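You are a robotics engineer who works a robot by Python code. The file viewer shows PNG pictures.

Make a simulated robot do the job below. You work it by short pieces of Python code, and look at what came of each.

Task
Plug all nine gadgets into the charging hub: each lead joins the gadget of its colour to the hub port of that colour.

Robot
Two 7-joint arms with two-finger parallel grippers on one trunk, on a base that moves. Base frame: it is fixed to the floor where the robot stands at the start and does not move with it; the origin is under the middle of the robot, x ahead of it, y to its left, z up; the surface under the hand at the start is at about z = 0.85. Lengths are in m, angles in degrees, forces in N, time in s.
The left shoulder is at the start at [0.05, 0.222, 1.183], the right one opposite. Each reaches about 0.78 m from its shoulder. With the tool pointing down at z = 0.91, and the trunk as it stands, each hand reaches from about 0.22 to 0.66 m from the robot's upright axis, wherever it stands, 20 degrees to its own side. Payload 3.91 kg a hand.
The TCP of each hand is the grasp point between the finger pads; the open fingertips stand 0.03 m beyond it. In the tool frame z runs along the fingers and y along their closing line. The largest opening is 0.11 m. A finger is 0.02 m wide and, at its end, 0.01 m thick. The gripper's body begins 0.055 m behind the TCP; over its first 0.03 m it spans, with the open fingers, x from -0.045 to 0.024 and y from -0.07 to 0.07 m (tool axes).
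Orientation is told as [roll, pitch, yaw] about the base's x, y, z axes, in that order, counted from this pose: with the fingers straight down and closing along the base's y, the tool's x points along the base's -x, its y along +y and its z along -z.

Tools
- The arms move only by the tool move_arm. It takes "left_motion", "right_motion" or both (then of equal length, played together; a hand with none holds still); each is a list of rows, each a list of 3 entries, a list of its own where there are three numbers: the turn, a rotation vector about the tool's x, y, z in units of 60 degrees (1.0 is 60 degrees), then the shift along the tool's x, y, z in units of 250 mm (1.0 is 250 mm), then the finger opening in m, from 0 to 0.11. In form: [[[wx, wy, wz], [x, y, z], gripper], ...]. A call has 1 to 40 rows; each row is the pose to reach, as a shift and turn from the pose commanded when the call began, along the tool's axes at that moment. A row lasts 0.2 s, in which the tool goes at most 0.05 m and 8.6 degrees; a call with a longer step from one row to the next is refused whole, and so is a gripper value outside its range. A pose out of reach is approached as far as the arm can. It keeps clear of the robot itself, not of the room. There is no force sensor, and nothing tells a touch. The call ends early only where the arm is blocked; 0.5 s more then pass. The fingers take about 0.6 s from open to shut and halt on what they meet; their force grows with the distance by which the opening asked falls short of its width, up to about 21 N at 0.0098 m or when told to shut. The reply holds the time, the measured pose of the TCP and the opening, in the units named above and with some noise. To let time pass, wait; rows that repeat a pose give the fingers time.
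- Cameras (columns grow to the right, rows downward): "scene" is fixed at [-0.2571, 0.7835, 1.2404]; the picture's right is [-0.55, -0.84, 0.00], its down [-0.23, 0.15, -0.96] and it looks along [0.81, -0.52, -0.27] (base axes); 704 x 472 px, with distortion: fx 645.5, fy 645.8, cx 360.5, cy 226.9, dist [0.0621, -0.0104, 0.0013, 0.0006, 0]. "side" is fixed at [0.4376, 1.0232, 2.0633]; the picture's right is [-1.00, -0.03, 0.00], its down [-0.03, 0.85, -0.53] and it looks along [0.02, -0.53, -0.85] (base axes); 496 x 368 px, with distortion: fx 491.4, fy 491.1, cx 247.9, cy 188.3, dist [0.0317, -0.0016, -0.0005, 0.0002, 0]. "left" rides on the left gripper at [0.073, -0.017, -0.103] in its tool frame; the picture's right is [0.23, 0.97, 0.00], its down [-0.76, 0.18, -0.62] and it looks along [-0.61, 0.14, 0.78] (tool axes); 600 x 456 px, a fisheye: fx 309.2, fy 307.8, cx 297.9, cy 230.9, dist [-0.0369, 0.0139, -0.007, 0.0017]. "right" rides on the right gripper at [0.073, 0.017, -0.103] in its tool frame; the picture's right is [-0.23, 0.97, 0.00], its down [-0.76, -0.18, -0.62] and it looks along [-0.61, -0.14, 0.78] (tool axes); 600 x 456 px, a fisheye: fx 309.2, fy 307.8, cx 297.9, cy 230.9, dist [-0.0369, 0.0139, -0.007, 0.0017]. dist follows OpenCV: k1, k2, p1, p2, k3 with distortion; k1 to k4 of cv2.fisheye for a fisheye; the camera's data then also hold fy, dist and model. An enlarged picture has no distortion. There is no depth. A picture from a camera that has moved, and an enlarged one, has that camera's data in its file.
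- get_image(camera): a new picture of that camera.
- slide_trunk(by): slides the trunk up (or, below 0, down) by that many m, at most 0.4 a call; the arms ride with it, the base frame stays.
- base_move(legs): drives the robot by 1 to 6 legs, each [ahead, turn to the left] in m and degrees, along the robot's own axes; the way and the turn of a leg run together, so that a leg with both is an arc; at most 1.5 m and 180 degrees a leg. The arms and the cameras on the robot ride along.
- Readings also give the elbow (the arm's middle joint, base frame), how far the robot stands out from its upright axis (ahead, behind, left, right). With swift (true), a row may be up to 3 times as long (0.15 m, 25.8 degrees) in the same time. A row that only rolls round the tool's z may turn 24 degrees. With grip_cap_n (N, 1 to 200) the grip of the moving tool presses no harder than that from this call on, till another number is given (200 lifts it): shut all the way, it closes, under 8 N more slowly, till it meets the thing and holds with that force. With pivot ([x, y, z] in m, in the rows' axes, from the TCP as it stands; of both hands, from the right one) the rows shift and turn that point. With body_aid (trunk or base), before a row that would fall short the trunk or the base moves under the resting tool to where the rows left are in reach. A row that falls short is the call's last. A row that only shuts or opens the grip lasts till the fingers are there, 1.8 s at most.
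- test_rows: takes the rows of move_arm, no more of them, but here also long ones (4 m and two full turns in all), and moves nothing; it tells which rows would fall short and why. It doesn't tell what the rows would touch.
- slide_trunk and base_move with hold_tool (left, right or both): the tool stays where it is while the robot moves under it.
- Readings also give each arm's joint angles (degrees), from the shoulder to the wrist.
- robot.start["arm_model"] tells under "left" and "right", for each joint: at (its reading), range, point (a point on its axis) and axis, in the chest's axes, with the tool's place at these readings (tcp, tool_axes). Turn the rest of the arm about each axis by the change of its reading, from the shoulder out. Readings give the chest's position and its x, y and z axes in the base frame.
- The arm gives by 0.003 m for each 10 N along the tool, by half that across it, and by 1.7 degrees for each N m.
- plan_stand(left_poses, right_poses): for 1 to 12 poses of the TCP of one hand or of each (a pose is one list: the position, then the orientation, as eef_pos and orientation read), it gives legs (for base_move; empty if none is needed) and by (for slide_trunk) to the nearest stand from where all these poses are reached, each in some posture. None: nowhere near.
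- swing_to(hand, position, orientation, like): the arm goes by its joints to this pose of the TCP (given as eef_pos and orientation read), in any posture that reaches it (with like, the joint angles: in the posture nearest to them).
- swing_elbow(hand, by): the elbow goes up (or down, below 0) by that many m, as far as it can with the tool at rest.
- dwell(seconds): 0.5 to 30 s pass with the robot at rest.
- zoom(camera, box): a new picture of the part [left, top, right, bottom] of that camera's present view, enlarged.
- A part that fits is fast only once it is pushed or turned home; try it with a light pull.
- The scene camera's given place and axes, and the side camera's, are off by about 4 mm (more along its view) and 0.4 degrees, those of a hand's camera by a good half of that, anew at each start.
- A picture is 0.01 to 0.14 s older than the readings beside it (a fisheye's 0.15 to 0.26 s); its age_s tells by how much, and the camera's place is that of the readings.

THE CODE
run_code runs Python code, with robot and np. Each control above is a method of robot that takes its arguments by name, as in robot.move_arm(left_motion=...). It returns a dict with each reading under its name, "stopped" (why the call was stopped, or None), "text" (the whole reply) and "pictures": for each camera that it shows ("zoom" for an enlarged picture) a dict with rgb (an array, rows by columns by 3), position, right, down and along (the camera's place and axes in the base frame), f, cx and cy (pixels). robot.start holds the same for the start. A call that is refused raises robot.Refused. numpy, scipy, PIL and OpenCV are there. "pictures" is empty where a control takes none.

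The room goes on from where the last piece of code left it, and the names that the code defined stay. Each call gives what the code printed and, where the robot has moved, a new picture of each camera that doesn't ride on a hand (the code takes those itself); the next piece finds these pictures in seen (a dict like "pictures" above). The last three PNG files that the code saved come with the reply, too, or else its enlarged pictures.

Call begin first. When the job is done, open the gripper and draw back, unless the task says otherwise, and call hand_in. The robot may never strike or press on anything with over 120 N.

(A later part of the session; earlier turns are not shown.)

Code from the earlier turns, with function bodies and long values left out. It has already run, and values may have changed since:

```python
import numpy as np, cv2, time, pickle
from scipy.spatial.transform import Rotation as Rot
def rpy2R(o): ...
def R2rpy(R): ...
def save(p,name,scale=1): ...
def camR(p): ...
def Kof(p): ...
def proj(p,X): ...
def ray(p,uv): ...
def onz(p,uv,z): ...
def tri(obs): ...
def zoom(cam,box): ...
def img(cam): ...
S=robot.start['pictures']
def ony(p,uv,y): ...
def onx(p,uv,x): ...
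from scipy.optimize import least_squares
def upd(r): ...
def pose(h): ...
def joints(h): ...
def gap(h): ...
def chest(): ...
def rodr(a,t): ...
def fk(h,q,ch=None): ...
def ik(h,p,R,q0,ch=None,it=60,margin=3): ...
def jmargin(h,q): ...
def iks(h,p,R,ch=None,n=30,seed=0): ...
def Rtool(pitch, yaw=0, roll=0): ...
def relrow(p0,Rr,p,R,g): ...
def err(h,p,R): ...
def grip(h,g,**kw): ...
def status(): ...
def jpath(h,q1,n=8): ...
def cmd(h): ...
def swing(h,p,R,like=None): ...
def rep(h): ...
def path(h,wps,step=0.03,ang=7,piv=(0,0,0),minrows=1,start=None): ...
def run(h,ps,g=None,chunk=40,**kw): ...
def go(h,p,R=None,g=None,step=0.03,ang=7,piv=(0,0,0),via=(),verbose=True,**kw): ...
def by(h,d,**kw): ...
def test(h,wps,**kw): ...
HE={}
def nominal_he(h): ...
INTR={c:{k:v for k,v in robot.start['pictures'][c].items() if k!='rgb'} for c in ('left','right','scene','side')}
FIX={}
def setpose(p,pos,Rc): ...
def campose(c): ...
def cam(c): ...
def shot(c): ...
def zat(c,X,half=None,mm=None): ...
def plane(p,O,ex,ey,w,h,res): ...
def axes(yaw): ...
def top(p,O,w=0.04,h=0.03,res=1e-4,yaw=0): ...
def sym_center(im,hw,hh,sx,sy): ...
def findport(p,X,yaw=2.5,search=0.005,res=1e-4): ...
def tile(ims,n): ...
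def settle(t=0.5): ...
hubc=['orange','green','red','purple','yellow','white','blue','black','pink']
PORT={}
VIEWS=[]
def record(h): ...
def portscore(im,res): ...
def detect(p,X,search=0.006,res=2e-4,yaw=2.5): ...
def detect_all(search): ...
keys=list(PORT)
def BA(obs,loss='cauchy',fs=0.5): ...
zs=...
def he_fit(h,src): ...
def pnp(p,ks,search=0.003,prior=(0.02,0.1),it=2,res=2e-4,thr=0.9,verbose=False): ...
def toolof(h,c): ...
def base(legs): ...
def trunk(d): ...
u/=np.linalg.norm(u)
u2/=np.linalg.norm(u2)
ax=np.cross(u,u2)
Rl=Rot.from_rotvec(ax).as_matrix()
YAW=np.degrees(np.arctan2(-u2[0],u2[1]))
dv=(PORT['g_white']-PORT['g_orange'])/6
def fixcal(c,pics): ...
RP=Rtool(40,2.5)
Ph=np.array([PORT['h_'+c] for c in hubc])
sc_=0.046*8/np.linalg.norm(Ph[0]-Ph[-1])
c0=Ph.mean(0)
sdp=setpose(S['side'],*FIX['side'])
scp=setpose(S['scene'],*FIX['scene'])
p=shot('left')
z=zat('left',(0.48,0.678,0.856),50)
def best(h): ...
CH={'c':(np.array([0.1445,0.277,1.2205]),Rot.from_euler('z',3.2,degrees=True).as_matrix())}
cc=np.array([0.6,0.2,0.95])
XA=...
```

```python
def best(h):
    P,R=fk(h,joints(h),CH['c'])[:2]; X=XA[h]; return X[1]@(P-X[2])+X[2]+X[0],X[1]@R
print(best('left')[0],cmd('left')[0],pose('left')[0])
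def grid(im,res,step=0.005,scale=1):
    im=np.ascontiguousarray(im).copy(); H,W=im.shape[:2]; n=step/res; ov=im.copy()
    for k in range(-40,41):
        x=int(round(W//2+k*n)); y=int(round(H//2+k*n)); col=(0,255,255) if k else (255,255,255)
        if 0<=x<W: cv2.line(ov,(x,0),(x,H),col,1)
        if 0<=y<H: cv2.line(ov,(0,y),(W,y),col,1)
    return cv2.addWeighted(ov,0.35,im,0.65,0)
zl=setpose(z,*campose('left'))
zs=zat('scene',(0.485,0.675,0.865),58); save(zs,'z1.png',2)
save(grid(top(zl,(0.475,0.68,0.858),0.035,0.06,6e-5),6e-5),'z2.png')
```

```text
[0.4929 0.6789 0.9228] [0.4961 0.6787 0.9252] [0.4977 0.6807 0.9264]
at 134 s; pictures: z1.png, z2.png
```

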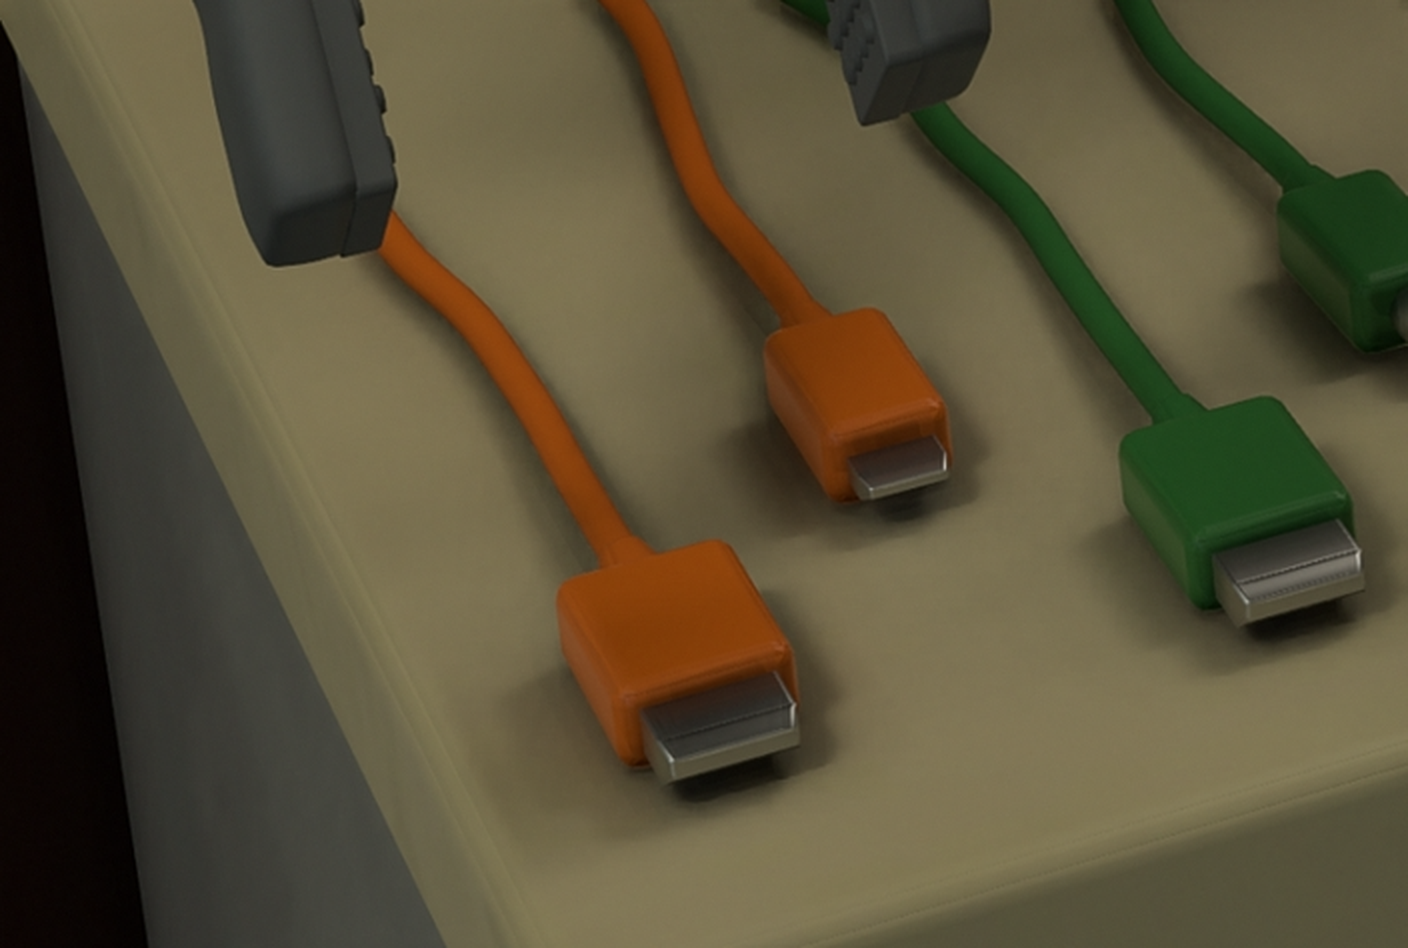

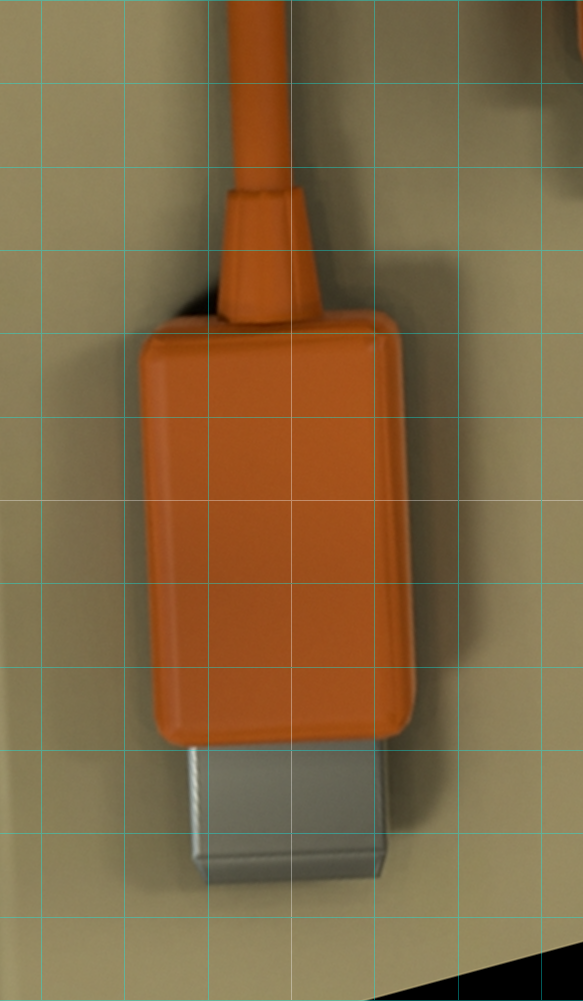

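```python
lib5 = r'''
from scipy.spatial import ConvexHull
_n=300; _i=np.arange(_n)+0.5; _ph=np.arccos(1-2*_i/_n); _th=np.pi*(1+5**.5)*_i
_S=np.c_[np.cos(_th)*np.sin(_ph),np.sin(_th)*np.sin(_ph),np.cos(_ph)]
_oct=np.abs(_S[(_S>-0.0).all(1)])
_a=np.linspace(0,np.pi/2,7); _z=np.zeros(7)
_oct=np.vstack([_oct,np.c_[np.cos(_a),np.sin(_a),_z],np.c_[np.cos(_a),_z,np.sin(_a)],np.c_[_z,np.cos(_a),np.sin(_a)]])
DIM={'A':dict(W=16,T=10,L=25,r=1.5,w=12,t=4.5,l=10,lc=2,ci=0.7),
     'C':dict(W=12,T=10,L=22,r=1.5,w=8.4,t=2.8,l=7,lc=2,ci=0.6),
     'B':dict(W=12,T=10,L=22,r=1.5,w=5.5,t=5.5,l=9,lc=2,ci=0.7,round=True)}
def model(d):
    b=[]
    for sx in(-1,1):
        for sy in(-1,1):
            for sz in(-1,1):
                s=np.array([sx,sy,sz]); b.append(s*(np.array([d['T'],d['W'],d['L']])/2-d['r'])+d['r']*_oct*s+[0,0,-d['L']/2])
    m=[]
    if d.get('round'):
        a=np.linspace(0,2*np.pi,32,endpoint=False)
        for z,r in((0,d['w']/2),(d['l']-d['lc'],d['w']/2),(d['l'],d['w']/2-d['ci'])): m.append(np.c_[r*np.cos(a),r*np.sin(a),z+0*a])
        m=np.vstack(m)
    else:
        for z,i in((0,0),(d['l']-d['lc'],0),(d['l'],d['ci'])):
            for sx in(-1,1):
                for sy in(-1,1): m.append([sx*(d['t']/2-i),sy*(d['w']/2-i),z])
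        m=np.array(m)
    a=np.linspace(0,2*np.pi,12,endpoint=False)
    s=np.vstack([np.c_[r*np.cos(a),r*np.sin(a),z+0*a] for z,r in((-d['L'],3.6),(-d['L']-9,2.8),(-d['L']-30,2.8))])
    return [np.vstack(b)*1e-3,m*1e-3,s*1e-3]
def boxpts(x,y,z): return np.array([[a,b,c] for a in x for b in y for c in z])
def fingers(h,g=None,PR=None,pad=0.0008):
    P,R=best(h) if PR is None else PR; g=gap(h) if g is None else g
    return [boxpts((-0.01-pad,0.01+pad),(s*(g/2-0.0003),s*(g/2+0.011)),(-0.05,0.03+pad))@R.T+P for s in(-1,1)]
def _inside(hull2,uv,m=0):
    return (uv@hull2.equations[:,:2].T+hull2.equations[:,2]).max(1)<m
def _rayhit(pts3,o,X):
    H=ConvexHull(pts3); n=H.equations[:,:3]; c=H.equations[:,3]
    a=n@o+c; b=(X-o)@n.T
    with np.errstate(divide='ignore',invalid='ignore'): t=-a/b
    t0=np.where(b<0,t,-np.inf).max(1); t1=np.where(b>0,t,np.inf).min(1)
    return (t0<t1)&(t0<1-1e-3)
def contour(p,d,P,R,occ=(),ds=0.5e-3):
    M=model(d); W=[m@R.T+P for m in M]; U=[proj(p,w) for w in W]; Hs=[ConvexHull(u) for u in U]; out=[]
    for k in(0,1):
        v=Hs[k].vertices; I=[];J=[];T=[];N=[]; acc=0
        for i,j in zip(v,np.roll(v,-1)):
            e=U[k][j]-U[k][i]; le=np.linalg.norm(e); L=le/p['f']*np.linalg.norm(P-p['position'])
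            while acc<L:
                I.append(i);J.append(j);T.append(acc/L);N.append([e[1]/le,-e[0]/le]); acc+=ds
            acc-=L
        I,J,T,N=map(np.array,(I,J,T,N)); X=W[k][I]*(1-T[:,None])+W[k][J]*T[:,None]; uv=proj(p,X)
        ok=np.ones(len(I),bool); pm=p['f']/np.linalg.norm(P-p['position'])*1e-3
        if k==0:
            ok&=~_inside(Hs[2],uv,0.3*pm); ok&=~_rayhit(W[1],p['position'],X+0)
            ok&=~(_inside(Hs[1],uv,0.4*pm)&(((p['position']-P)@R[:,2])>0))
        else:
            z=M[1][I][:,2]*(1-T)+M[1][J][:,2]*T; ok&=z>0.8e-3
            ok&=~_rayhit(W[0],p['position'],X)
            if ((p['position']-P)@R[:,2])<0: ok&=~_inside(Hs[0],uv,0.5*pm)
        for o in occ: ok&=~_rayhit(o,p['position'],X)
        H_,W_=p['rgb'].shape[:2]; ok&=(uv[:,0]>3)&(uv[:,1]>3)&(uv[:,0]<W_-4)&(uv[:,1]<H_-4)
        out.append((k,I[ok],J[ok],T[ok],N[ok],uv[ok]))
    return out
def _feat(p):
    if '_f' not in p:
        a=np.asarray(p['rgb']).astype(np.float32); a=cv2.GaussianBlur(a,(0,0),0.8); g=a.mean(2,keepdims=True)
        p['_f']=np.concatenate([g*0.8,(a-g)*1.5],2)
    return p['_f']
def edges(p,uv,N,rng):
    F=_feat(p); s=np.arange(-rng-1.5,rng+1.51,0.5); Q=(uv[:,None]+s[None,:,None]*N[:,None]).astype(np.float32)
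    Tn=np.c_[-N[:,1],N[:,0]][:,None].astype(np.float32)
    v=sum(cv2.remap(F,(Q+k*Tn)[...,0],(Q+k*Tn)[...,1],cv2.INTER_LINEAR,borderMode=cv2.BORDER_REPLICATE) for k in(-1.5,0,1.5))/3
    g=np.linalg.norm(v[:,4:]-v[:,:-4],axis=2); s=s[2:-2]
    w=np.minimum(g,25+0.2*g)*np.exp(-0.5*(s/(rng*0.8))**2); i=np.clip(w[:,1:-1].argmax(1)+1,1,len(s)-2); r=np.arange(len(uv))
    for _ in range(3): i=np.clip(i+(g[r,i+1]>g[r,i])*1-((g[r,i-1]>g[r,i])&(g[r,i+1]<=g[r,i]))*1,1,len(s)-2)
    a,b,c=g[r,i-1],g[r,i],g[r,i+1]; den=a-2*b+c
    off=s[i]+0.5*np.clip(np.where(den<0,0.5*(a-c)/np.where(den<0,den,-1),0),-1,1)
    return off,b
def fitplug(pics,d,P,R,sig=(5,5,5,10,10,10),occ=(),free=(),rngs=(3,1.5,0.8,0.4,0.3),Rp=None,extra=None):
    # sig: prior sigmas (mm, deg) in axes Rp (default: the plug's own)
    d0=dict(d); Rp=R if Rp is None else Rp; sig=np.array(list(sig)+[1.5]*len(free),float); x=np.zeros(len(sig))
    def un(x):
        dd=dict(d0)
        for i,k in enumerate(free): dd[k]=d0[k]+x[6+i]
        return dd,P+Rp@x[:3]*1e-3,Rot.from_rotvec(Rp@np.radians(x[3:6])).as_matrix()@R
    for rg in rngs:
        dd,Pc,Rc=un(x); data=[]
        for p in pics:
            pm=p['f']/np.linalg.norm(Pc-p['position'])*1e-3
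            if p.get('model') is None: pm/=max(0.5,float(np.dot(p['along'],(Pc-p['position'])/np.linalg.norm(Pc-p['position']))))**1.5
            for k,I,J,T,N,uv in contour(p,dd,Pc,Rc,occ):
                if len(I)==0: continue
                off,st=edges(p,uv,N,max(1.5,rg*pm)); ok=st>3
                data.append((p,k,I[ok],J[ok],T[ok],N[ok],(uv+off[:,None]*N)[ok],pm,np.minimum(1,st[ok]/12)))
        M0=model(d0)
        def f(x,raw=False):
            dd,Pc,Rc=un(x); M=model(dd) if free else M0; r=[]
            for p,k,I,J,T,N,tg,pm,w in data:
                if len(I)==0: continue
                X=(M[k][I]*(1-T[:,None])+M[k][J]*T[:,None])@Rc.T+Pc
                r.append(((proj(p,X)-tg)*N).sum(1)/pm*(1 if raw else w))
            return np.concatenate(r)
        fs=max(0.07,rg*0.25); w=1
        for it in range(4):
            r0=f(x); w=1/np.sqrt(1+(r0/fs)**2) if it or rg<2 else 1/np.sqrt(1+(r0/(2*fs))**2)
            Jm=np.array([(f(x+1e-2*np.eye(len(x))[i])-r0)/1e-2 for i in range(len(x))]).T
            sn=max(0.25,rg*0.5); A=np.vstack([Jm*w[:,None]/sn,np.diag(1/sig)]); b=np.r_[r0*w/sn,x/sig]
            x=x-np.linalg.lstsq(A,b,rcond=None)[0]
    dd,Pc,Rc=un(x); r=f(x,True)
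    info=dict(x=x,n=len(r),inl=float((np.abs(r)<0.15).mean()),med=float(np.median(np.abs(r))),sd=np.sqrt(np.diag(np.linalg.inv(A.T@A))),d=dd,data=data)
    return Pc,Rc,info
def overlay(p,d,P,R,occ=(),scale=1.5,crop=None,gain=1.0,pts=()):
    im=np.clip(np.asarray(p['rgb']).astype(np.float32)*gain,0,255).astype(np.uint8); im=cv2.resize(im,None,fx=scale,fy=scale,interpolation=cv2.INTER_CUBIC); allp=[]
    S=lambda uv:(np.asarray(uv)+0.5)*scale-0.5
    for k,I,J,T,N,uv in contour(p,d,P,R,occ,ds=0.8e-3):
        for q in S(uv): cv2.circle(im,(int(round(q[0]*16)),int(round(q[1]*16))),16,(0,255,255) if k==0 else (255,0,255),-1,cv2.LINE_AA,4); allp.append(q)
    for X in pts:
        q=S(proj(p,X)[0]); cv2.drawMarker(im,(int(round(q[0])),int(round(q[1]))),(0,255,0),cv2.MARKER_CROSS,9,1); allp.append(q)
    if crop and len(allp):
        a=np.array(allp); lo=np.maximum(a.min(0)-crop,0).astype(int); hi=(a.max(0)+crop).astype(int); im=im[lo[1]:hi[1],lo[0]:hi[0]]
    return im
def Rflat(head):
    # plug lying flat, its tip towards heading (deg); x axis up
    a=np.radians(head); z=np.array([np.cos(a),np.sin(a),0]); x=np.array([0,0,1.]); return np.c_[x,np.cross(z,x),z]
def pinfo(i): return 'x %s sd %s n %d inl %.2f med %.3f'%(np.round(i['x'],2),np.round(i['sd'],2),i['n'],i['inl'],i['med'])
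'''
open('lib5.py','w').write(lib5); exec(lib5)
P0=np.array([0.4605,0.6802,0.8545]); R0p=Rflat(182)
Pl,Rl_,i=fitplug([zl],DIM['A'],P0,R0p,sig=(0.01,3,3,5,0.01,0.01)); print(Pl,pinfo(i))
Ps0=onz(zs,np.array([708,712])/2,0.8545); print(Ps0)
Ps,Rs_,i=fitplug([zs],DIM['A'],Ps0,Rl_,sig=(0.01,3,3,2,0.01,0.01),rngs=(1.5,1,0.6,0.4,0.3)); print(Ps,pinfo(i))
save(tile([overlay(zl,DIM['A'],Pl,Rl_,crop=40),overlay(zs,DIM['A'],Ps,Rs_,scale=3.5,crop=40)],2),'t.png')
```

```text
[0.4605 0.6803 0.8545] x [-0.    0.11 -0.04  0.03  0.   -0.  ] sd [0.01 0.05 0.04 0.2  0.01 0.01] n 192 inl 0.53 med 0.126
[0.4585 0.6808 0.8545]
[0.4608 0.6805 0.8545] x [ 0.   -0.35 -2.32 -0.37 -0.    0.  ] sd [0.01 0.05 0.11 0.19 0.01 0.01] n 139 inl 0.66 med 0.091
at 134 s; pictures: t.png
```

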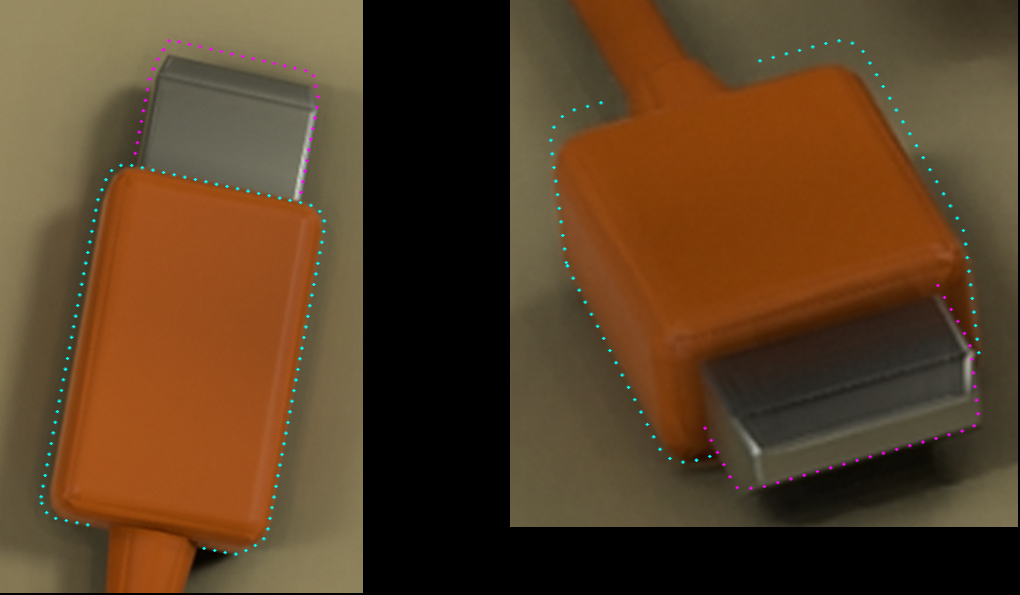

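```python
d=dict(DIM['A'],W=15.5,T=9,L=24,l=9,w=11.8,t=4.3)
Pj,Rj,i=fitplug([zl,zs],d,Pl+[0,0,-0.0005],Rl_,sig=(2,2,2,2,0.3,0.3),free=('W','T','L','r','w','t','l','lc','ci'),rngs=(1,0.8,0.5,0.4,0.3,0.3)); print(Pj,pinfo(i),{k:round(v,2) for k,v in i['d'].items()}); dA=i['d']
ims=[overlay(zl,dA,Pj,Rj,crop=40),overlay(zs,dA,Pj,Rj,scale=3.5,crop=40)]
save(tile(ims,2),'t.png')
go('left',np.array((0.522,0.632,0.856))-0.025*RP[:,2]+[0,0,0.055],RP,g=0.11); settle()
zl2=zat('left',(0.515,0.658,0.856),50); zl3=zat('left',(0.515,0.603,0.856),50); zs2=zat('scene',(0.515,0.63,0.856),58)
save(tile([grid(top(zl2,(0.51,0.658,0.856),0.035,0.06,6e-5),6e-5),grid(top(zl3,(0.515,0.603,0.856),0.035,0.06,6e-5),6e-5)],2),'z2.png'); save(zs2,'z3.png',1.5)
```

```text
[0.4602 0.6805 0.8541] x [ 0.08  0.18  0.32  0.47  0.09 -0.05  0.18  0.02  1.31  0.46  0.07  0.16 -0.2  -0.29  0.07] sd [0.09 0.03 0.06 0.12 0.26 0.27 0.07 0.26 0.13 0.19 0.12 0.43 0.1  0.36 0.22] n 352 inl 0.97 med 0.022 {'W': np.float64(15.68), 'T': np.float64(9.02), 'L': np.float64(25.31), 'r': np.float64(1.96), 'w': np.float64(11.87), 't': np.float64(4.46), 'l': np.float64(8.8), 'lc': np.float64(1.71), 'ci': np.float64(0.77)}
left cmd [0.5381 0.6327 0.9302] [ 0.  40.   2.5] err [ 3.65  3.4  -0.85] [-0.23 -0.11 -0.31] gap 0.11 q [  76.    42.8  -95.3   62.   100.7 -109.9   19.2] elb [0.4  0.7  1.16]
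at 135 s; pictures: scene, side, t.png, z2.png, z3.png
```

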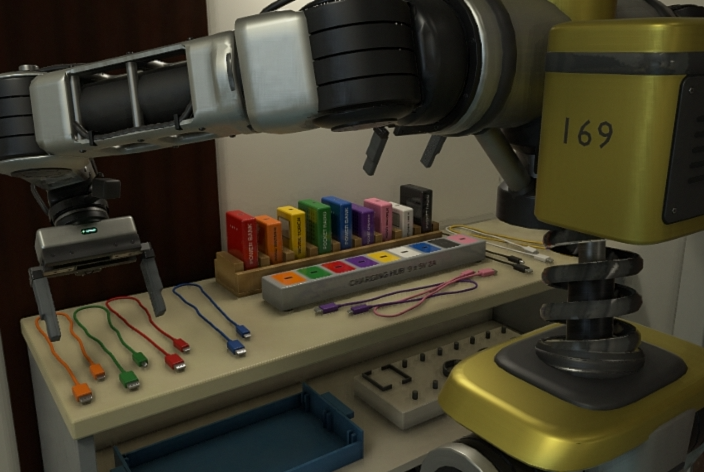

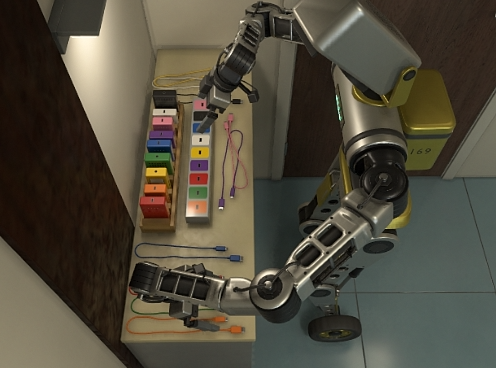

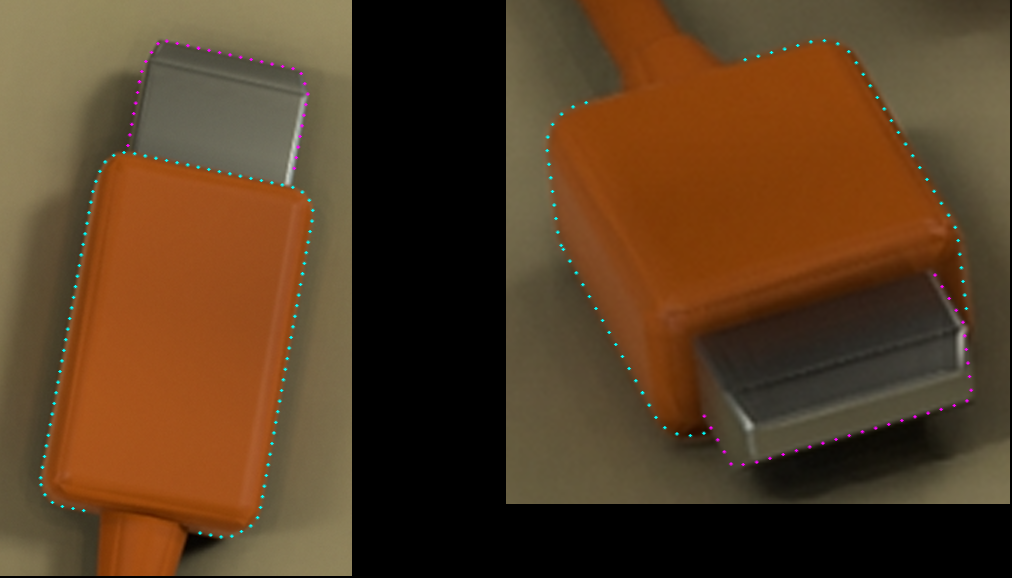

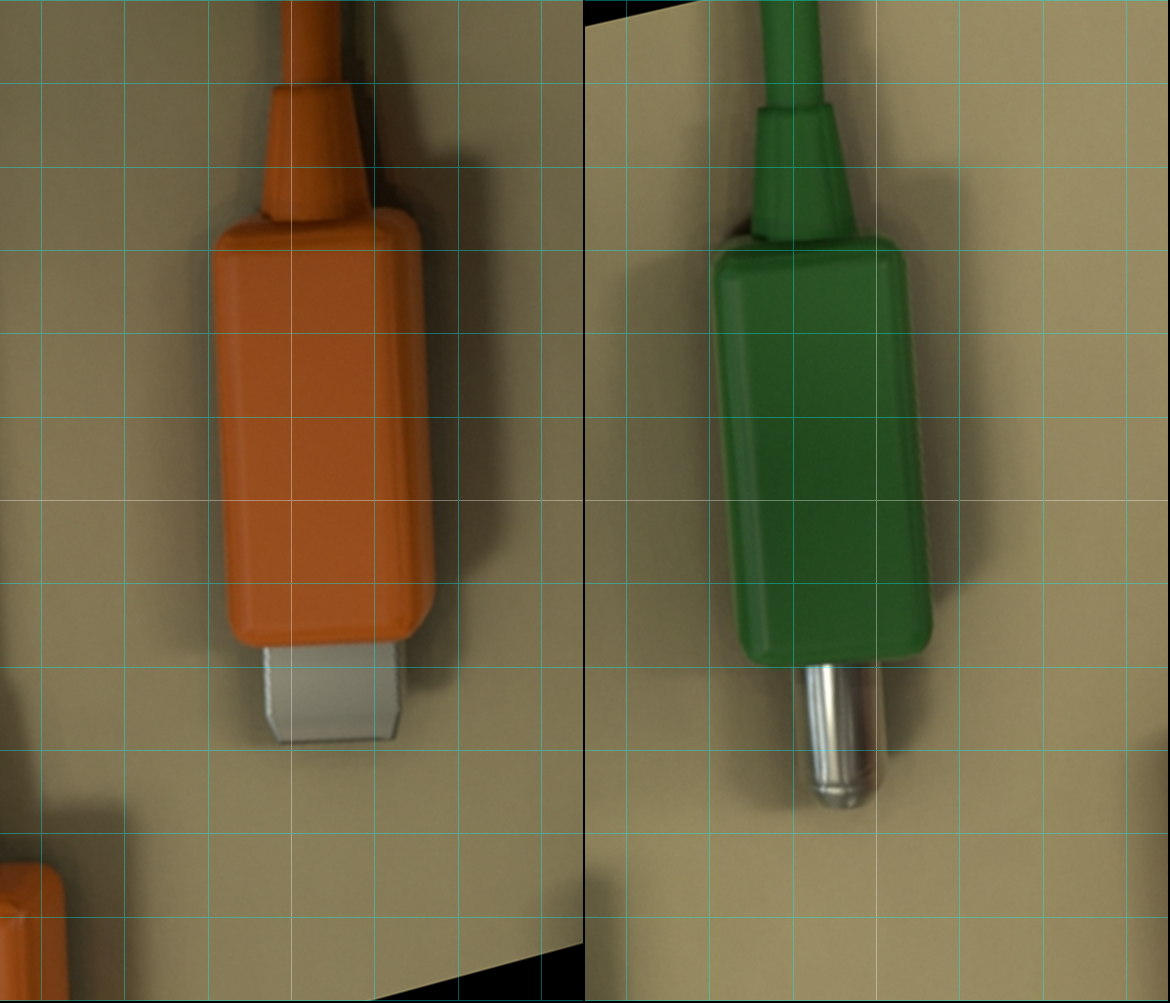

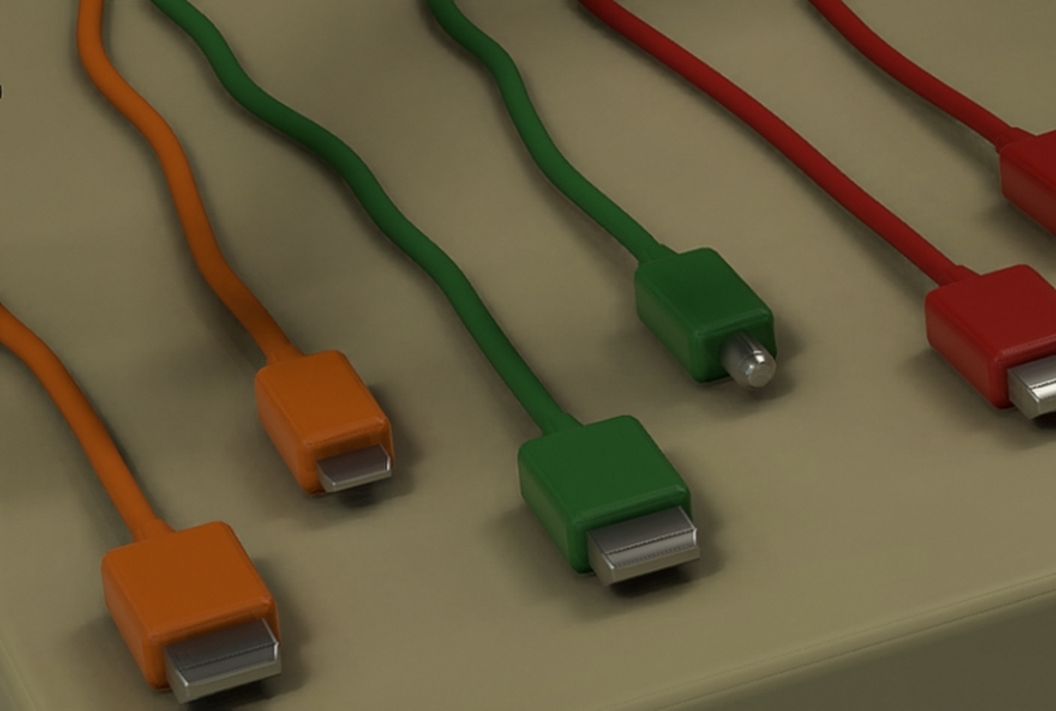

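```python
fr=('W','T','L','r','w','t','l','lc','ci')
def show(i): print(pinfo(i),{k:round(float(v),2) for k,v in i['d'].items()})
Ps,Rs_,i=fitplug([zs],dA,Pj,Rj,sig=(0.01,2,2,2,0.01,0.01),free=fr,rngs=(0.5,0.4,0.3,0.3)); show(i)
dA2=dict(W=16,T=9,L=26,r=2,w=12,t=4.5,l=9,lc=1.7,ci=0.8)
for nm,pp in (('scene',zs),('left',zl)):
    P_,R_,i=fitplug([pp],dA2,Pj,Rj,sig=(0.01 if nm=='scene' else 5,2,2,2,0.01,0.01),rngs=(0.8,0.5,0.4,0.3,0.3)); print(nm,P_,pinfo(i))
dC=dict(W=11.7,T=9,L=25.3,r=2,w=8.2,t=2.6,l=6.5,lc=1.7,ci=0.7)
dB=dict(W=11.7,T=9,L=25.3,r=2,w=5.4,t=5.4,l=9,lc=1.7,ci=0.9,round=True)
ims=[]; out={}
for nm,d,zz,P0,hd in (('C',dC,zl2,(0.5015,0.6557,0.854),182.5),('B',dB,zl3,(0.5055,0.6053,0.854),184)):
    P1,R1,i=fitplug([zz],d,np.array(P0),Rflat(hd),sig=(0.01,2,2,3,0.01,0.01),rngs=(1.5,1,0.5)); print(P1,pinfo(i))
    P2,R2,i=fitplug([zs2],d,P1,R1,sig=(0.01,2,2,1,0.01,0.01),rngs=(1.5,1,0.5)); print(P2,pinfo(i))
    zq=setpose(zs2,zs2['position']+P1-P2,camR(zs2).T)
    P1,R1,i=fitplug([zz,zq],d,P1,R1,sig=(0.3,2,2,3,0.3,0.3),free=fr,rngs=(0.8,0.5,0.4,0.3,0.3)); show(i); out[nm]=i['d']
    ims+=[overlay(zz,i['d'],P1,R1,crop=30),overlay(zq,i['d'],P1,R1,scale=3.5,crop=30)]
save(tile(ims,4),'t.png')
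```

```text
x [-0.   -0.03  0.66 -0.12 -0.    0.    0.23 -0.03  0.79  0.24  0.05  0.07 -0.33  0.22  0.22] sd [0.01 0.05 0.32 0.21 0.01 0.01 0.14 0.35 0.5  0.32 0.19 0.53 1.03 1.02 0.61] n 151 inl 0.99 med 0.014 {'W': 15.9, 'T': 8.99, 'L': 26.1, 'r': 2.19, 'w': 11.92, 't': 4.52, 'l': 8.47, 'lc': 1.93, 'ci': 0.99}
scene [0.4603 0.6804 0.8541] x [-0.   -0.04 -0.13 -0.46  0.    0.  ] sd [0.01 0.04 0.11 0.18 0.01 0.01] n 152 inl 0.68 med 0.067
left [0.4592 0.6808 0.8498] x [-4.25  0.39  1.   -0.05 -0.    0.  ] sd [0.37 0.05 0.09 0.14 0.01 0.01] n 208 inl 0.98 med 0.016
[0.5015 0.6558 0.854 ] x [ 0.    0.06 -0.04 -0.1   0.   -0.  ] sd [0.01 0.04 0.04 0.17 0.01 0.01] n 171 inl 0.98 med 0.010
[0.501  0.6561 0.854 ] x [ 0.    0.32  0.48  0.27 -0.   -0.  ] sd [0.01 0.05 0.11 0.2  0.01 0.01] n 121 inl 0.92 med 0.062
x [-0.02 -0.   -0.01  0.07  0.05 -0.1  -0.01  0.16  0.06 -0.02 -0.02  0.12  0.03  0.3   0.03] sd [0.07 0.03 0.07 0.14 0.25 0.28 0.09 0.28 0.17 0.23 0.13 0.32 0.12 0.38 0.16] n 293 inl 0.94 med 0.022 {'W': 11.69, 'T': 9.16, 'L': 25.36, 'r': 1.98, 'w': 8.18, 't': 2.72, 'l': 6.53, 'lc': 2.0, 'ci': 0.73}
[0.5054 0.6053 0.854 ] x [-0.    0.03  0.1   0.3   0.    0.  ] sd [0.01 0.04 0.05 0.18 0.01 0.01] n 177 inl 0.66 med 0.068
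[0.5052 0.6047 0.854 ] x [ 0.   -0.57  0.24  0.15 -0.    0.  ] sd [0.01 0.04 0.11 0.18 0.01 0.01] n 126 inl 0.96 med 0.048
x [-0.08 -0.04 -0.07 -0.1   0.04  0.02 -0.36 -0.07 -0.12 -0.56  0.04  0.    0.08  0.6   0.06] sd [0.07 0.03 0.07 0.14 0.24 0.29 0.07 0.29 0.18 0.24 0.1  1.5  0.17 0.51 0.19] n 305 inl 0.88 med 0.028 {'W': 11.34, 'T': 8.93, 'L': 25.18, 'r': 1.44, 'w': 5.44, 't': 5.4, 'l': 9.08, 'lc': 2.3, 'ci': 0.96, 'round': 1.0}
at 135 s; pictures: t.png
```

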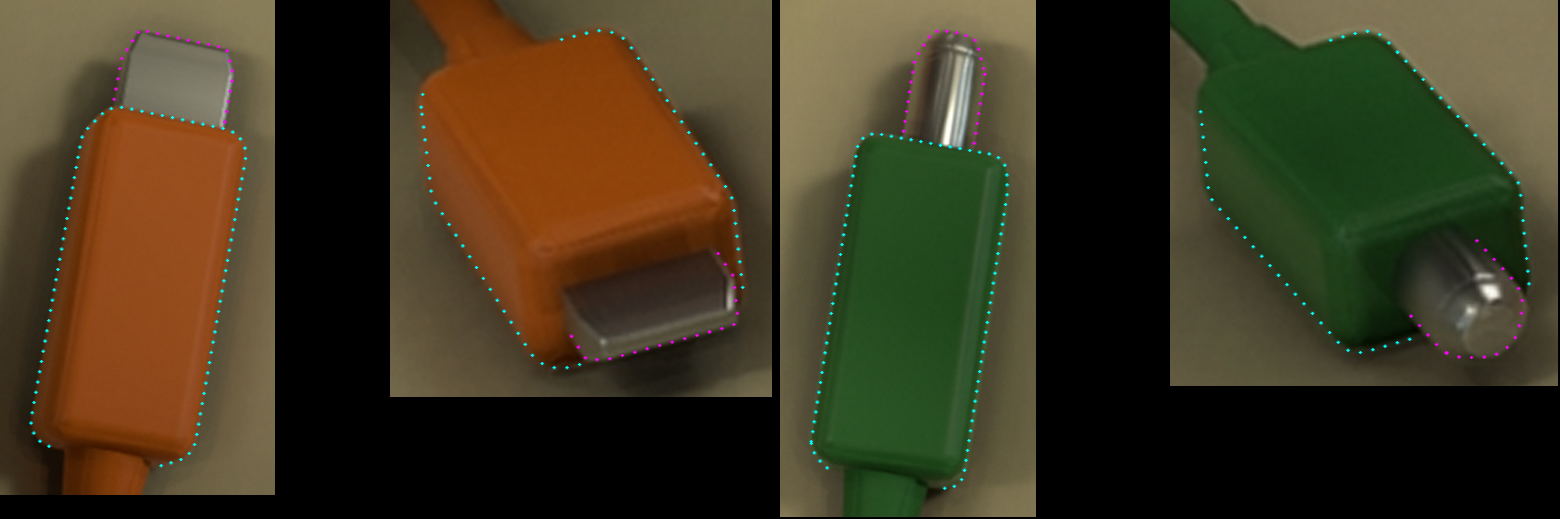

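```python
DIM['A']=dA2
DIM['C']=dict(W=12,T=9.2,L=26,r=2,w=8.4,t=2.7,l=6.7,lc=2,ci=0.75)
DIM['B']=dict(W=11.6,T=9.1,L=25.9,r=1.5,w=5.55,t=5.55,l=9.3,lc=2.2,ci=0.95,round=True)
TZ=0.8495
def pickpose(P,R,a=40,s=0.018,clear=0.0008,T=0.009):
    hd=np.degrees(np.arctan2(R[1,2],R[0,2])); Rt=Rtool(a,hd-180); z=Rflat(hd)[:,2]
    apex=P-s*z+np.array([0,0,-T/2+clear]); return apex-Rt@np.array([-0.01,0,0.03]),Rt
def aim(h,P,R,**kw):
    # move so that the best-estimate pose becomes (P,R)
    Pb,Rb=best(h); Pc,Rc=cmd(h); return go(h,Pc+(P-Pb),R@Rb.T@Rc,**kw)
def seeplug(h,d,P,R,sig=(4,4,4,5,1,1),rngs=(3,1.5,0.8,0.4,0.3),half=50,occ=True):
    z=zat(h,P-0.008*R[:,2],half); oc=fingers(h) if occ else ()
    P,R,i=fitplug([z],d,P,R,sig=sig,occ=oc,rngs=rngs); print('plug',np.round(P,4),'head %.1f'%np.degrees(np.arctan2(R[1,2],R[0,2])),pinfo(i))
    return P,R,i,z,overlay(z,d,P,R,oc,crop=70)
Pp,Rp=Pj,Rj
Pt,Rt=pickpose(Pp,Rp)
aim('left',Pt+[0,0,0.04],Rt,g=0.028); aim('left',Pt+[0,0,0.010],Rt); settle()
Pp,Rp,i,z,ov=seeplug('left',DIM['A'],Pp,Rp); save(ov,'z1.png')
zs=zat('scene',(0.475,0.68,0.862),58); 
Pb,Rb=best('left'); g=gap('left')
cs=[Pb+Rb@np.array([sx*0.01,sy*g/2,0.03]) for sx in(-1,1) for sy in(-1,1)]
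save(overlay(zs,DIM['A'],Pj,Rj,scale=2.5,pts=cs,crop=150,gain=1.5),'z2.png')
save(overlay(z,DIM['A'],Pp,Rp,scale=1.5,pts=cs,gain=1.5),'z1.png'); print(np.array(cs))
```

```text
left cmd [0.4915 0.6793 0.9234] [ 0.3 39.9  2.7] err [ 0.97  1.46 -0.45] [-0.3  -0.44 -0.35] gap 0.0281 q [  74.1   54.8  -95.3   73.4   98.5 -107.6   18.3] elb [0.35 0.74 1.17]
left cmd [0.4947 0.6811 0.8937] [ 0.2 40.1  2.7] err [ 2.5   2.45 -2.51] [-0.11 -0.08 -0.32] gap 0.0281 q [  70.7   51.5  -95.7   67.9   97.2 -104.9   15.8] elb [0.36 0.73 1.15]
plug [0.459 0.681 0.85 ] head -177.5 x [-4.13  0.55  1.18  0.02 -0.41  0.26] sd [0.33 0.04 0.09 0.15 0.64 0.64] n 210 inl 0.98 med 0.013
[[0.4787 0.6665 0.8597]
 [0.4774 0.6946 0.8598]
 [0.4634 0.6658 0.8726]
 [0.4621 0.6938 0.8727]]
at 138 s; pictures: scene, side, z2.png, z1.png
```

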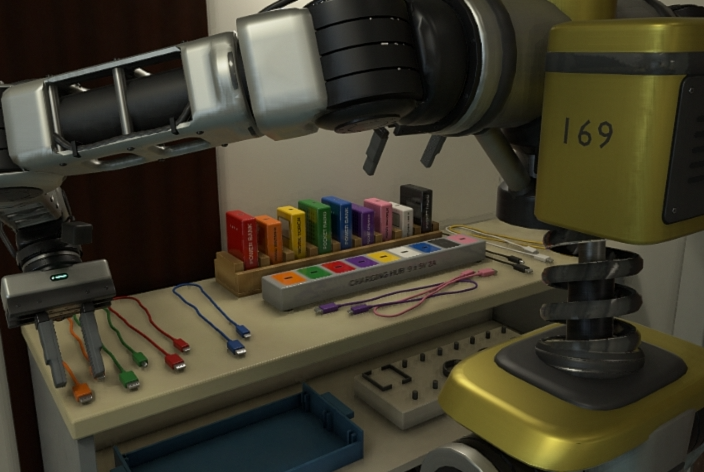

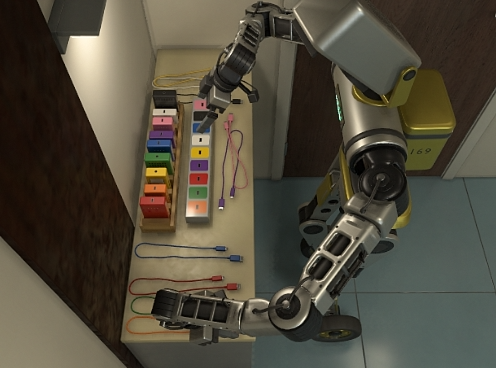

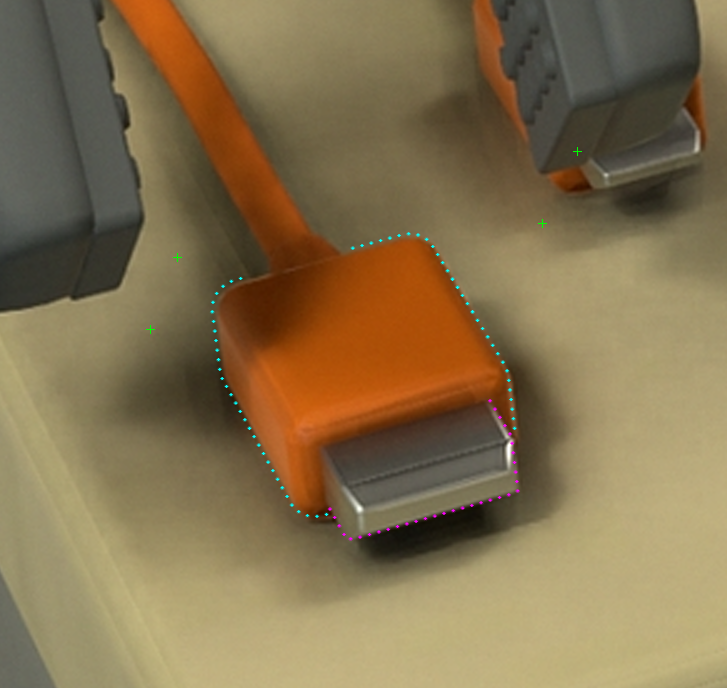

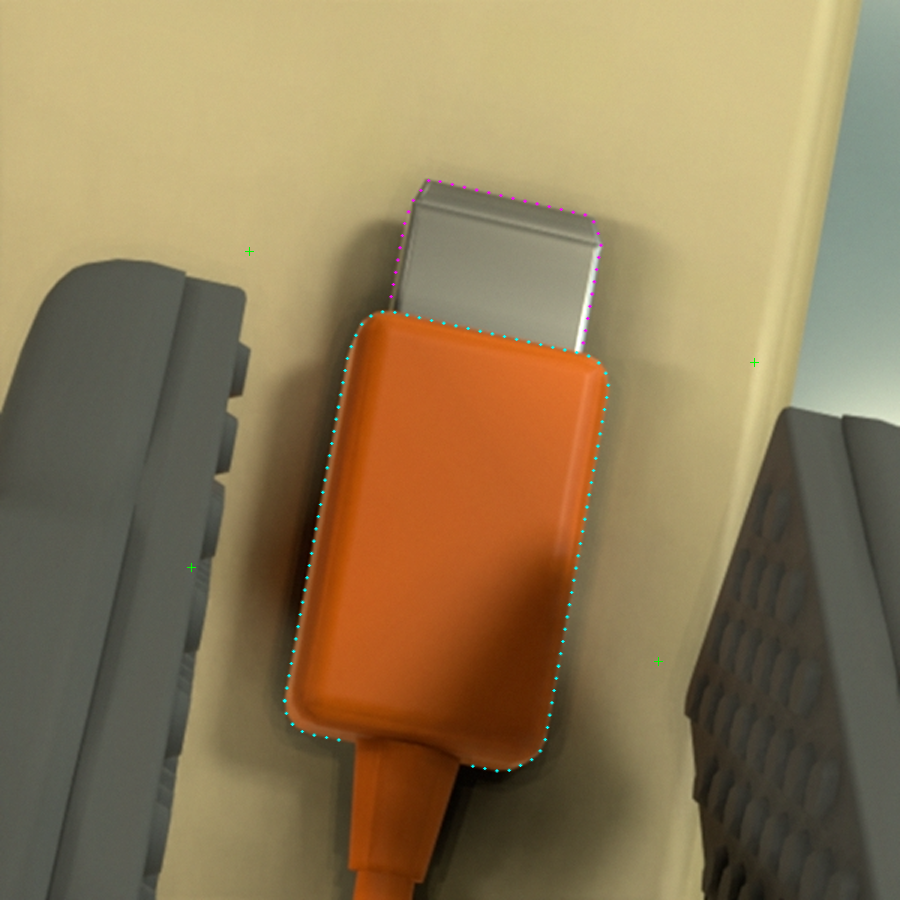

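```python
by('left',(0,0,0.05))
FZ={}
for h in ('left','right'):
    ims=[]
    for g in (0.03,0.09):
        grip(h,g); settle(); g=gap(h); Pb,Rb=best(h)
        for sy in (-1,1):
            X=Pb+Rb@np.array([0.003,sy*g/2,0.028]); z=zat(h,X,42); FZ[h,round(g,2),sy]=(z,g,Pb,Rb)
            im=np.clip(z['rgb']*1.6,0,255).astype(np.uint8); ims.append(im); print(h,g,sy,proj(z,[Pb+Rb@np.array([sx*0.01,sy*g/2,0.03]) for sx in(1,-1)]).round(0).tolist())
    save(tile(ims,2),h+'.png')
```

```text
left cmd [0.4947 0.6811 0.9437] [ 0.2 40.1  2.7] err [-2.9   1.35 -0.31] [ 0.05 -0.17 -0.34] gap 0.0281 q [  76.9   55.8  -95.7   75.    99.6 -110.    19.3] elb [0.35 0.75 1.18]
left 0.0304 -1 [[331.0, 214.0], [288.0, 459.0]]
left 0.0304 1 [[315.0, 211.0], [237.0, 448.0]]
left 0.0902 -1 [[336.0, 232.0], [328.0, 462.0]]
left 0.0902 1 [[310.0, 224.0], [211.0, 433.0]]
right 0.0305 -1 [[283.0, 219.0], [360.0, 444.0]]
right 0.0305 1 [[269.0, 216.0], [315.0, 451.0]]
right 0.0901 -1 [[294.0, 225.0], [389.0, 423.0]]
right 0.0901 1 [[268.0, 226.0], [281.0, 451.0]]
at 144 s; pictures: scene, side, left.png, right.png
```

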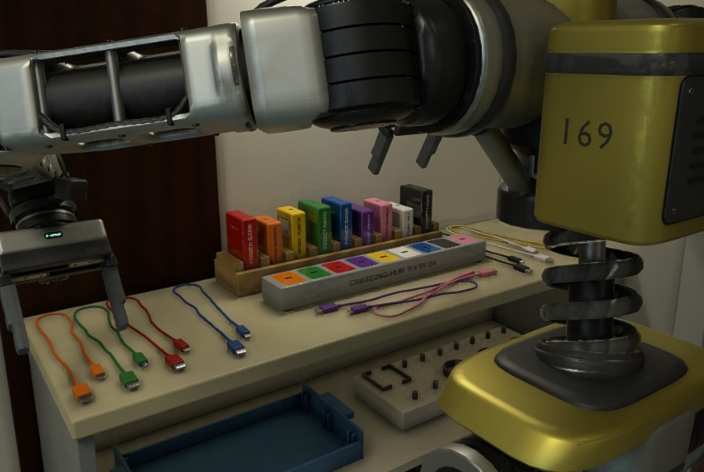

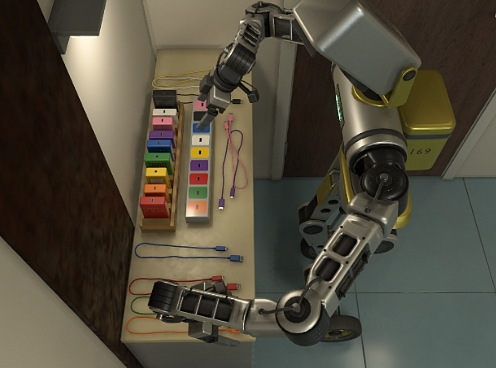

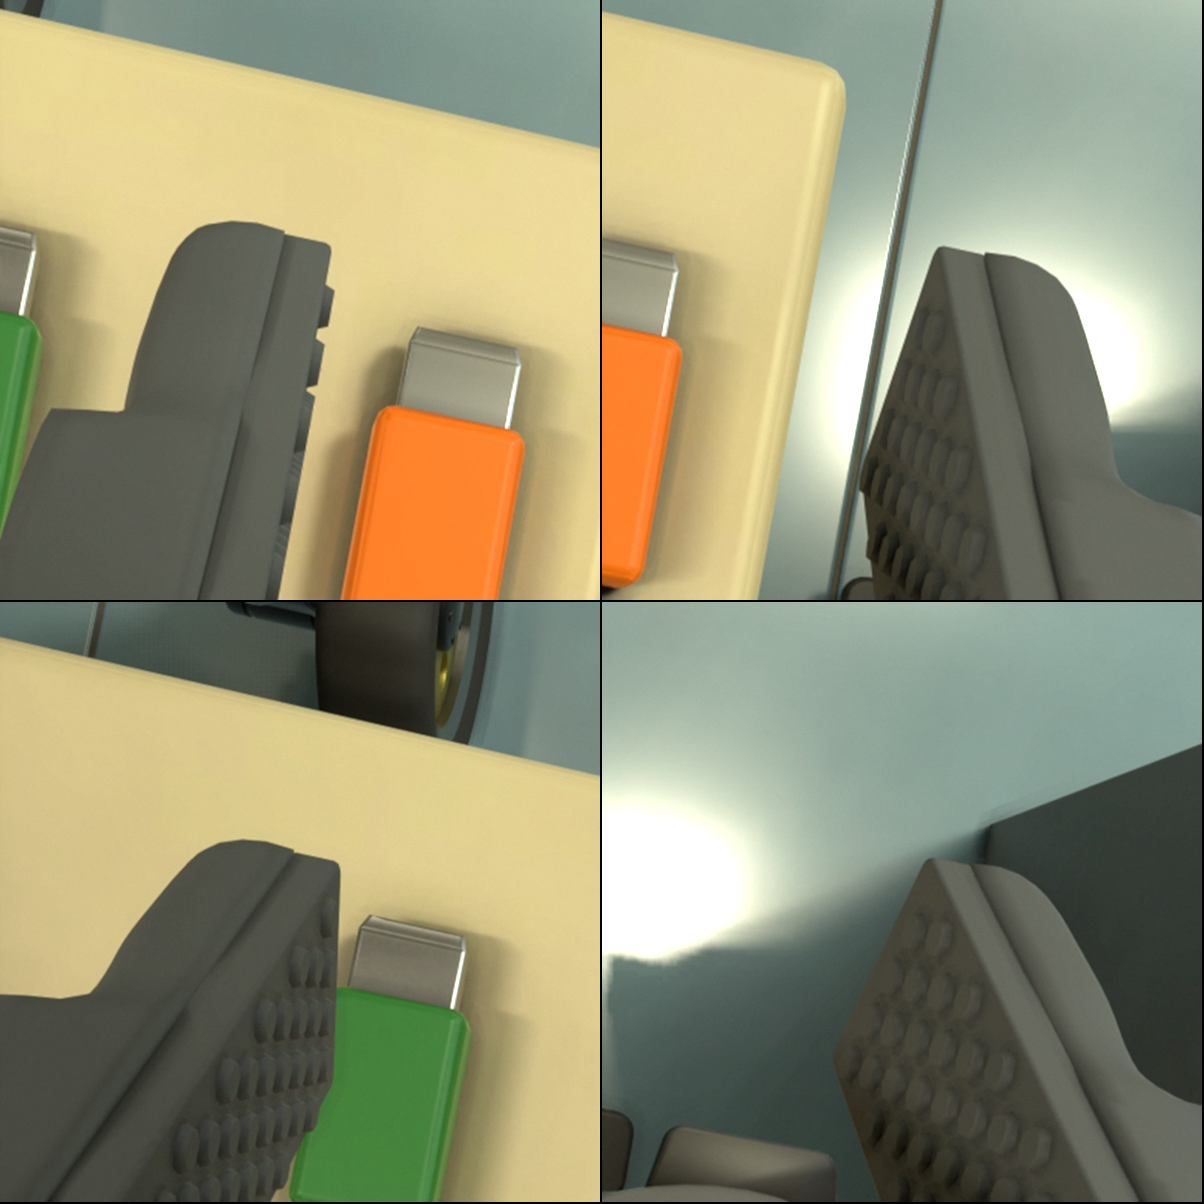

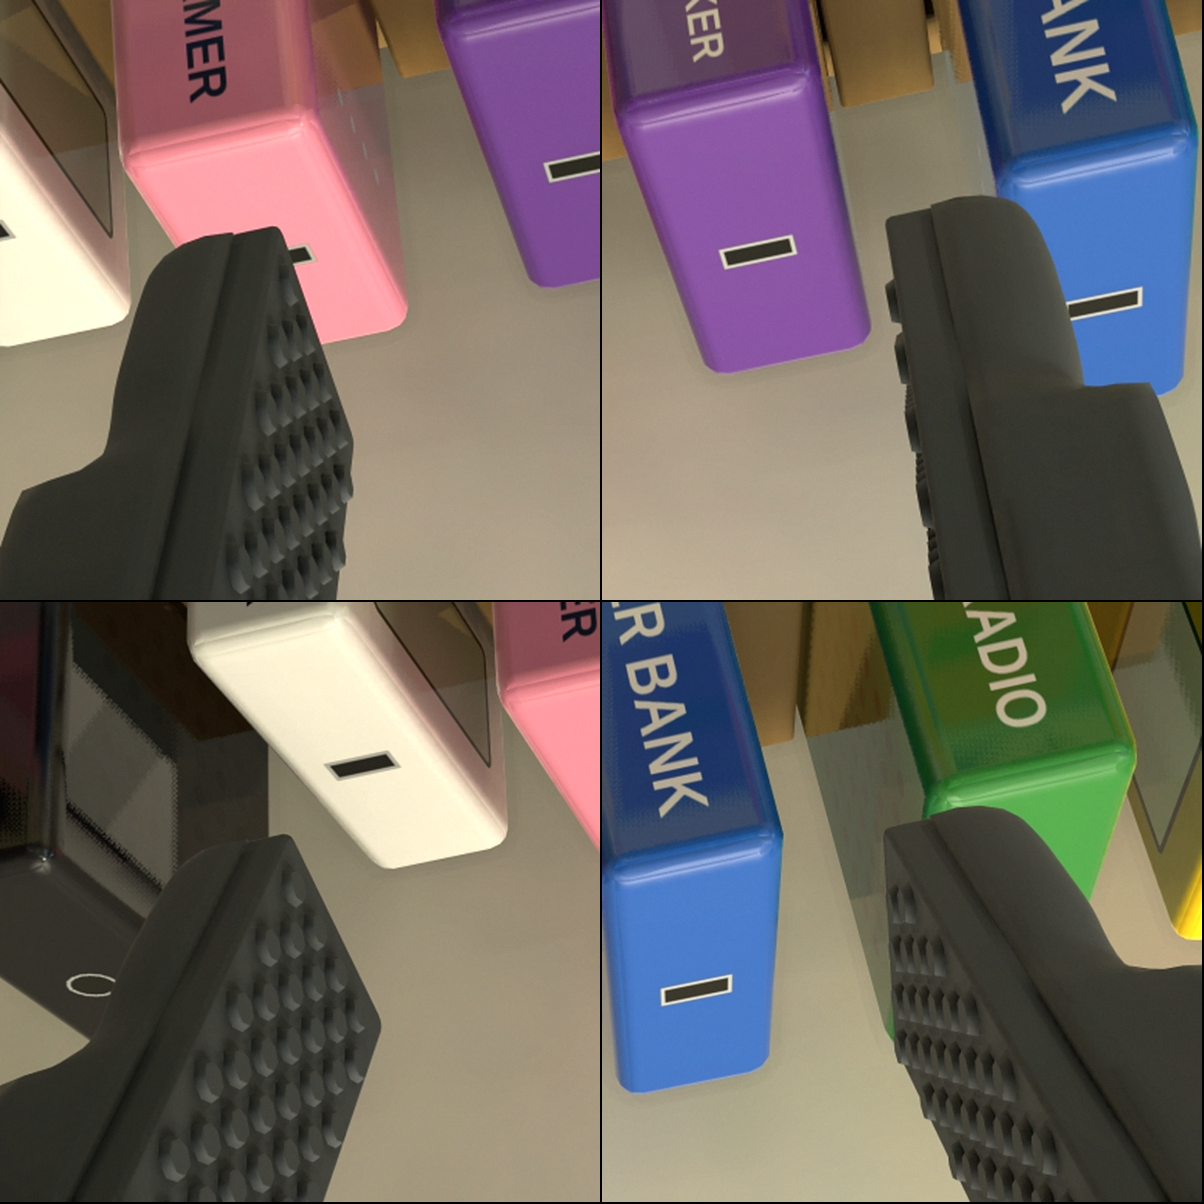

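```python
CL={'left':[(0.03,-1,1,(332,245)),(0.03,1,1,(339,245)),(0.03,1,-1,(257,482)),(0.09,-1,1,(341,260)),(0.09,1,1,(328,255)),(0.09,1,-1,(229,460))],
'right':[(0.03,-1,1,(278,225)),(0.03,-1,-1,(355,443)),(0.03,1,1,(284,216)),(0.09,-1,1,(290,231)),(0.09,-1,-1,(383,424)),(0.09,1,1,(282,226))]}
TIP={}
for h in CL:
    def f(x):
        r=[]
        for g,sy,sx,uv in CL[h]:
            z,gg,Pb,Rb=FZ[h,g,sy]; X=np.array([sx*(0.01+x[4]*1e-3),sy*(gg/2+x[3]*1e-3),0.03])+x[:3]*1e-3
            r.append(proj(z,Pb+Rb@X)[0]-uv)
        return np.r_[np.ravel(r),x[4]*5]
    s=least_squares(f,np.zeros(5)); print(h,s.x,np.round(s.fun,1)); TIP[h]=s.x[:3]*1e-3
    print(HE[h][0]*1000,(HE[h][0]-TIP[h])*1000)
```

```text
left [-2.1541  1.3931 -0.2808  0.9328  0.0992] [ 0.7 -0.5 -0.8  0.6  1.7 -1.9 -0.7  0.1  0.2 -0.1 -1.3  2.   0.5]
[  70.4636  -14.0349 -101.5292] [  72.6177  -15.428  -101.2484]
right [-0.0179  0.3207 -0.1704  0.728  -0.2243] [ 0.8 -1.1 -1.2  1.1  0.1  1.4 -0.1 -1.8 -0.  -0.4  0.3  0.7 -1.1]
[  74.3   18.1 -106.8] [  74.3179   17.7793 -106.6296]
at 144 s; pictures: none, as the robot has not moved
```

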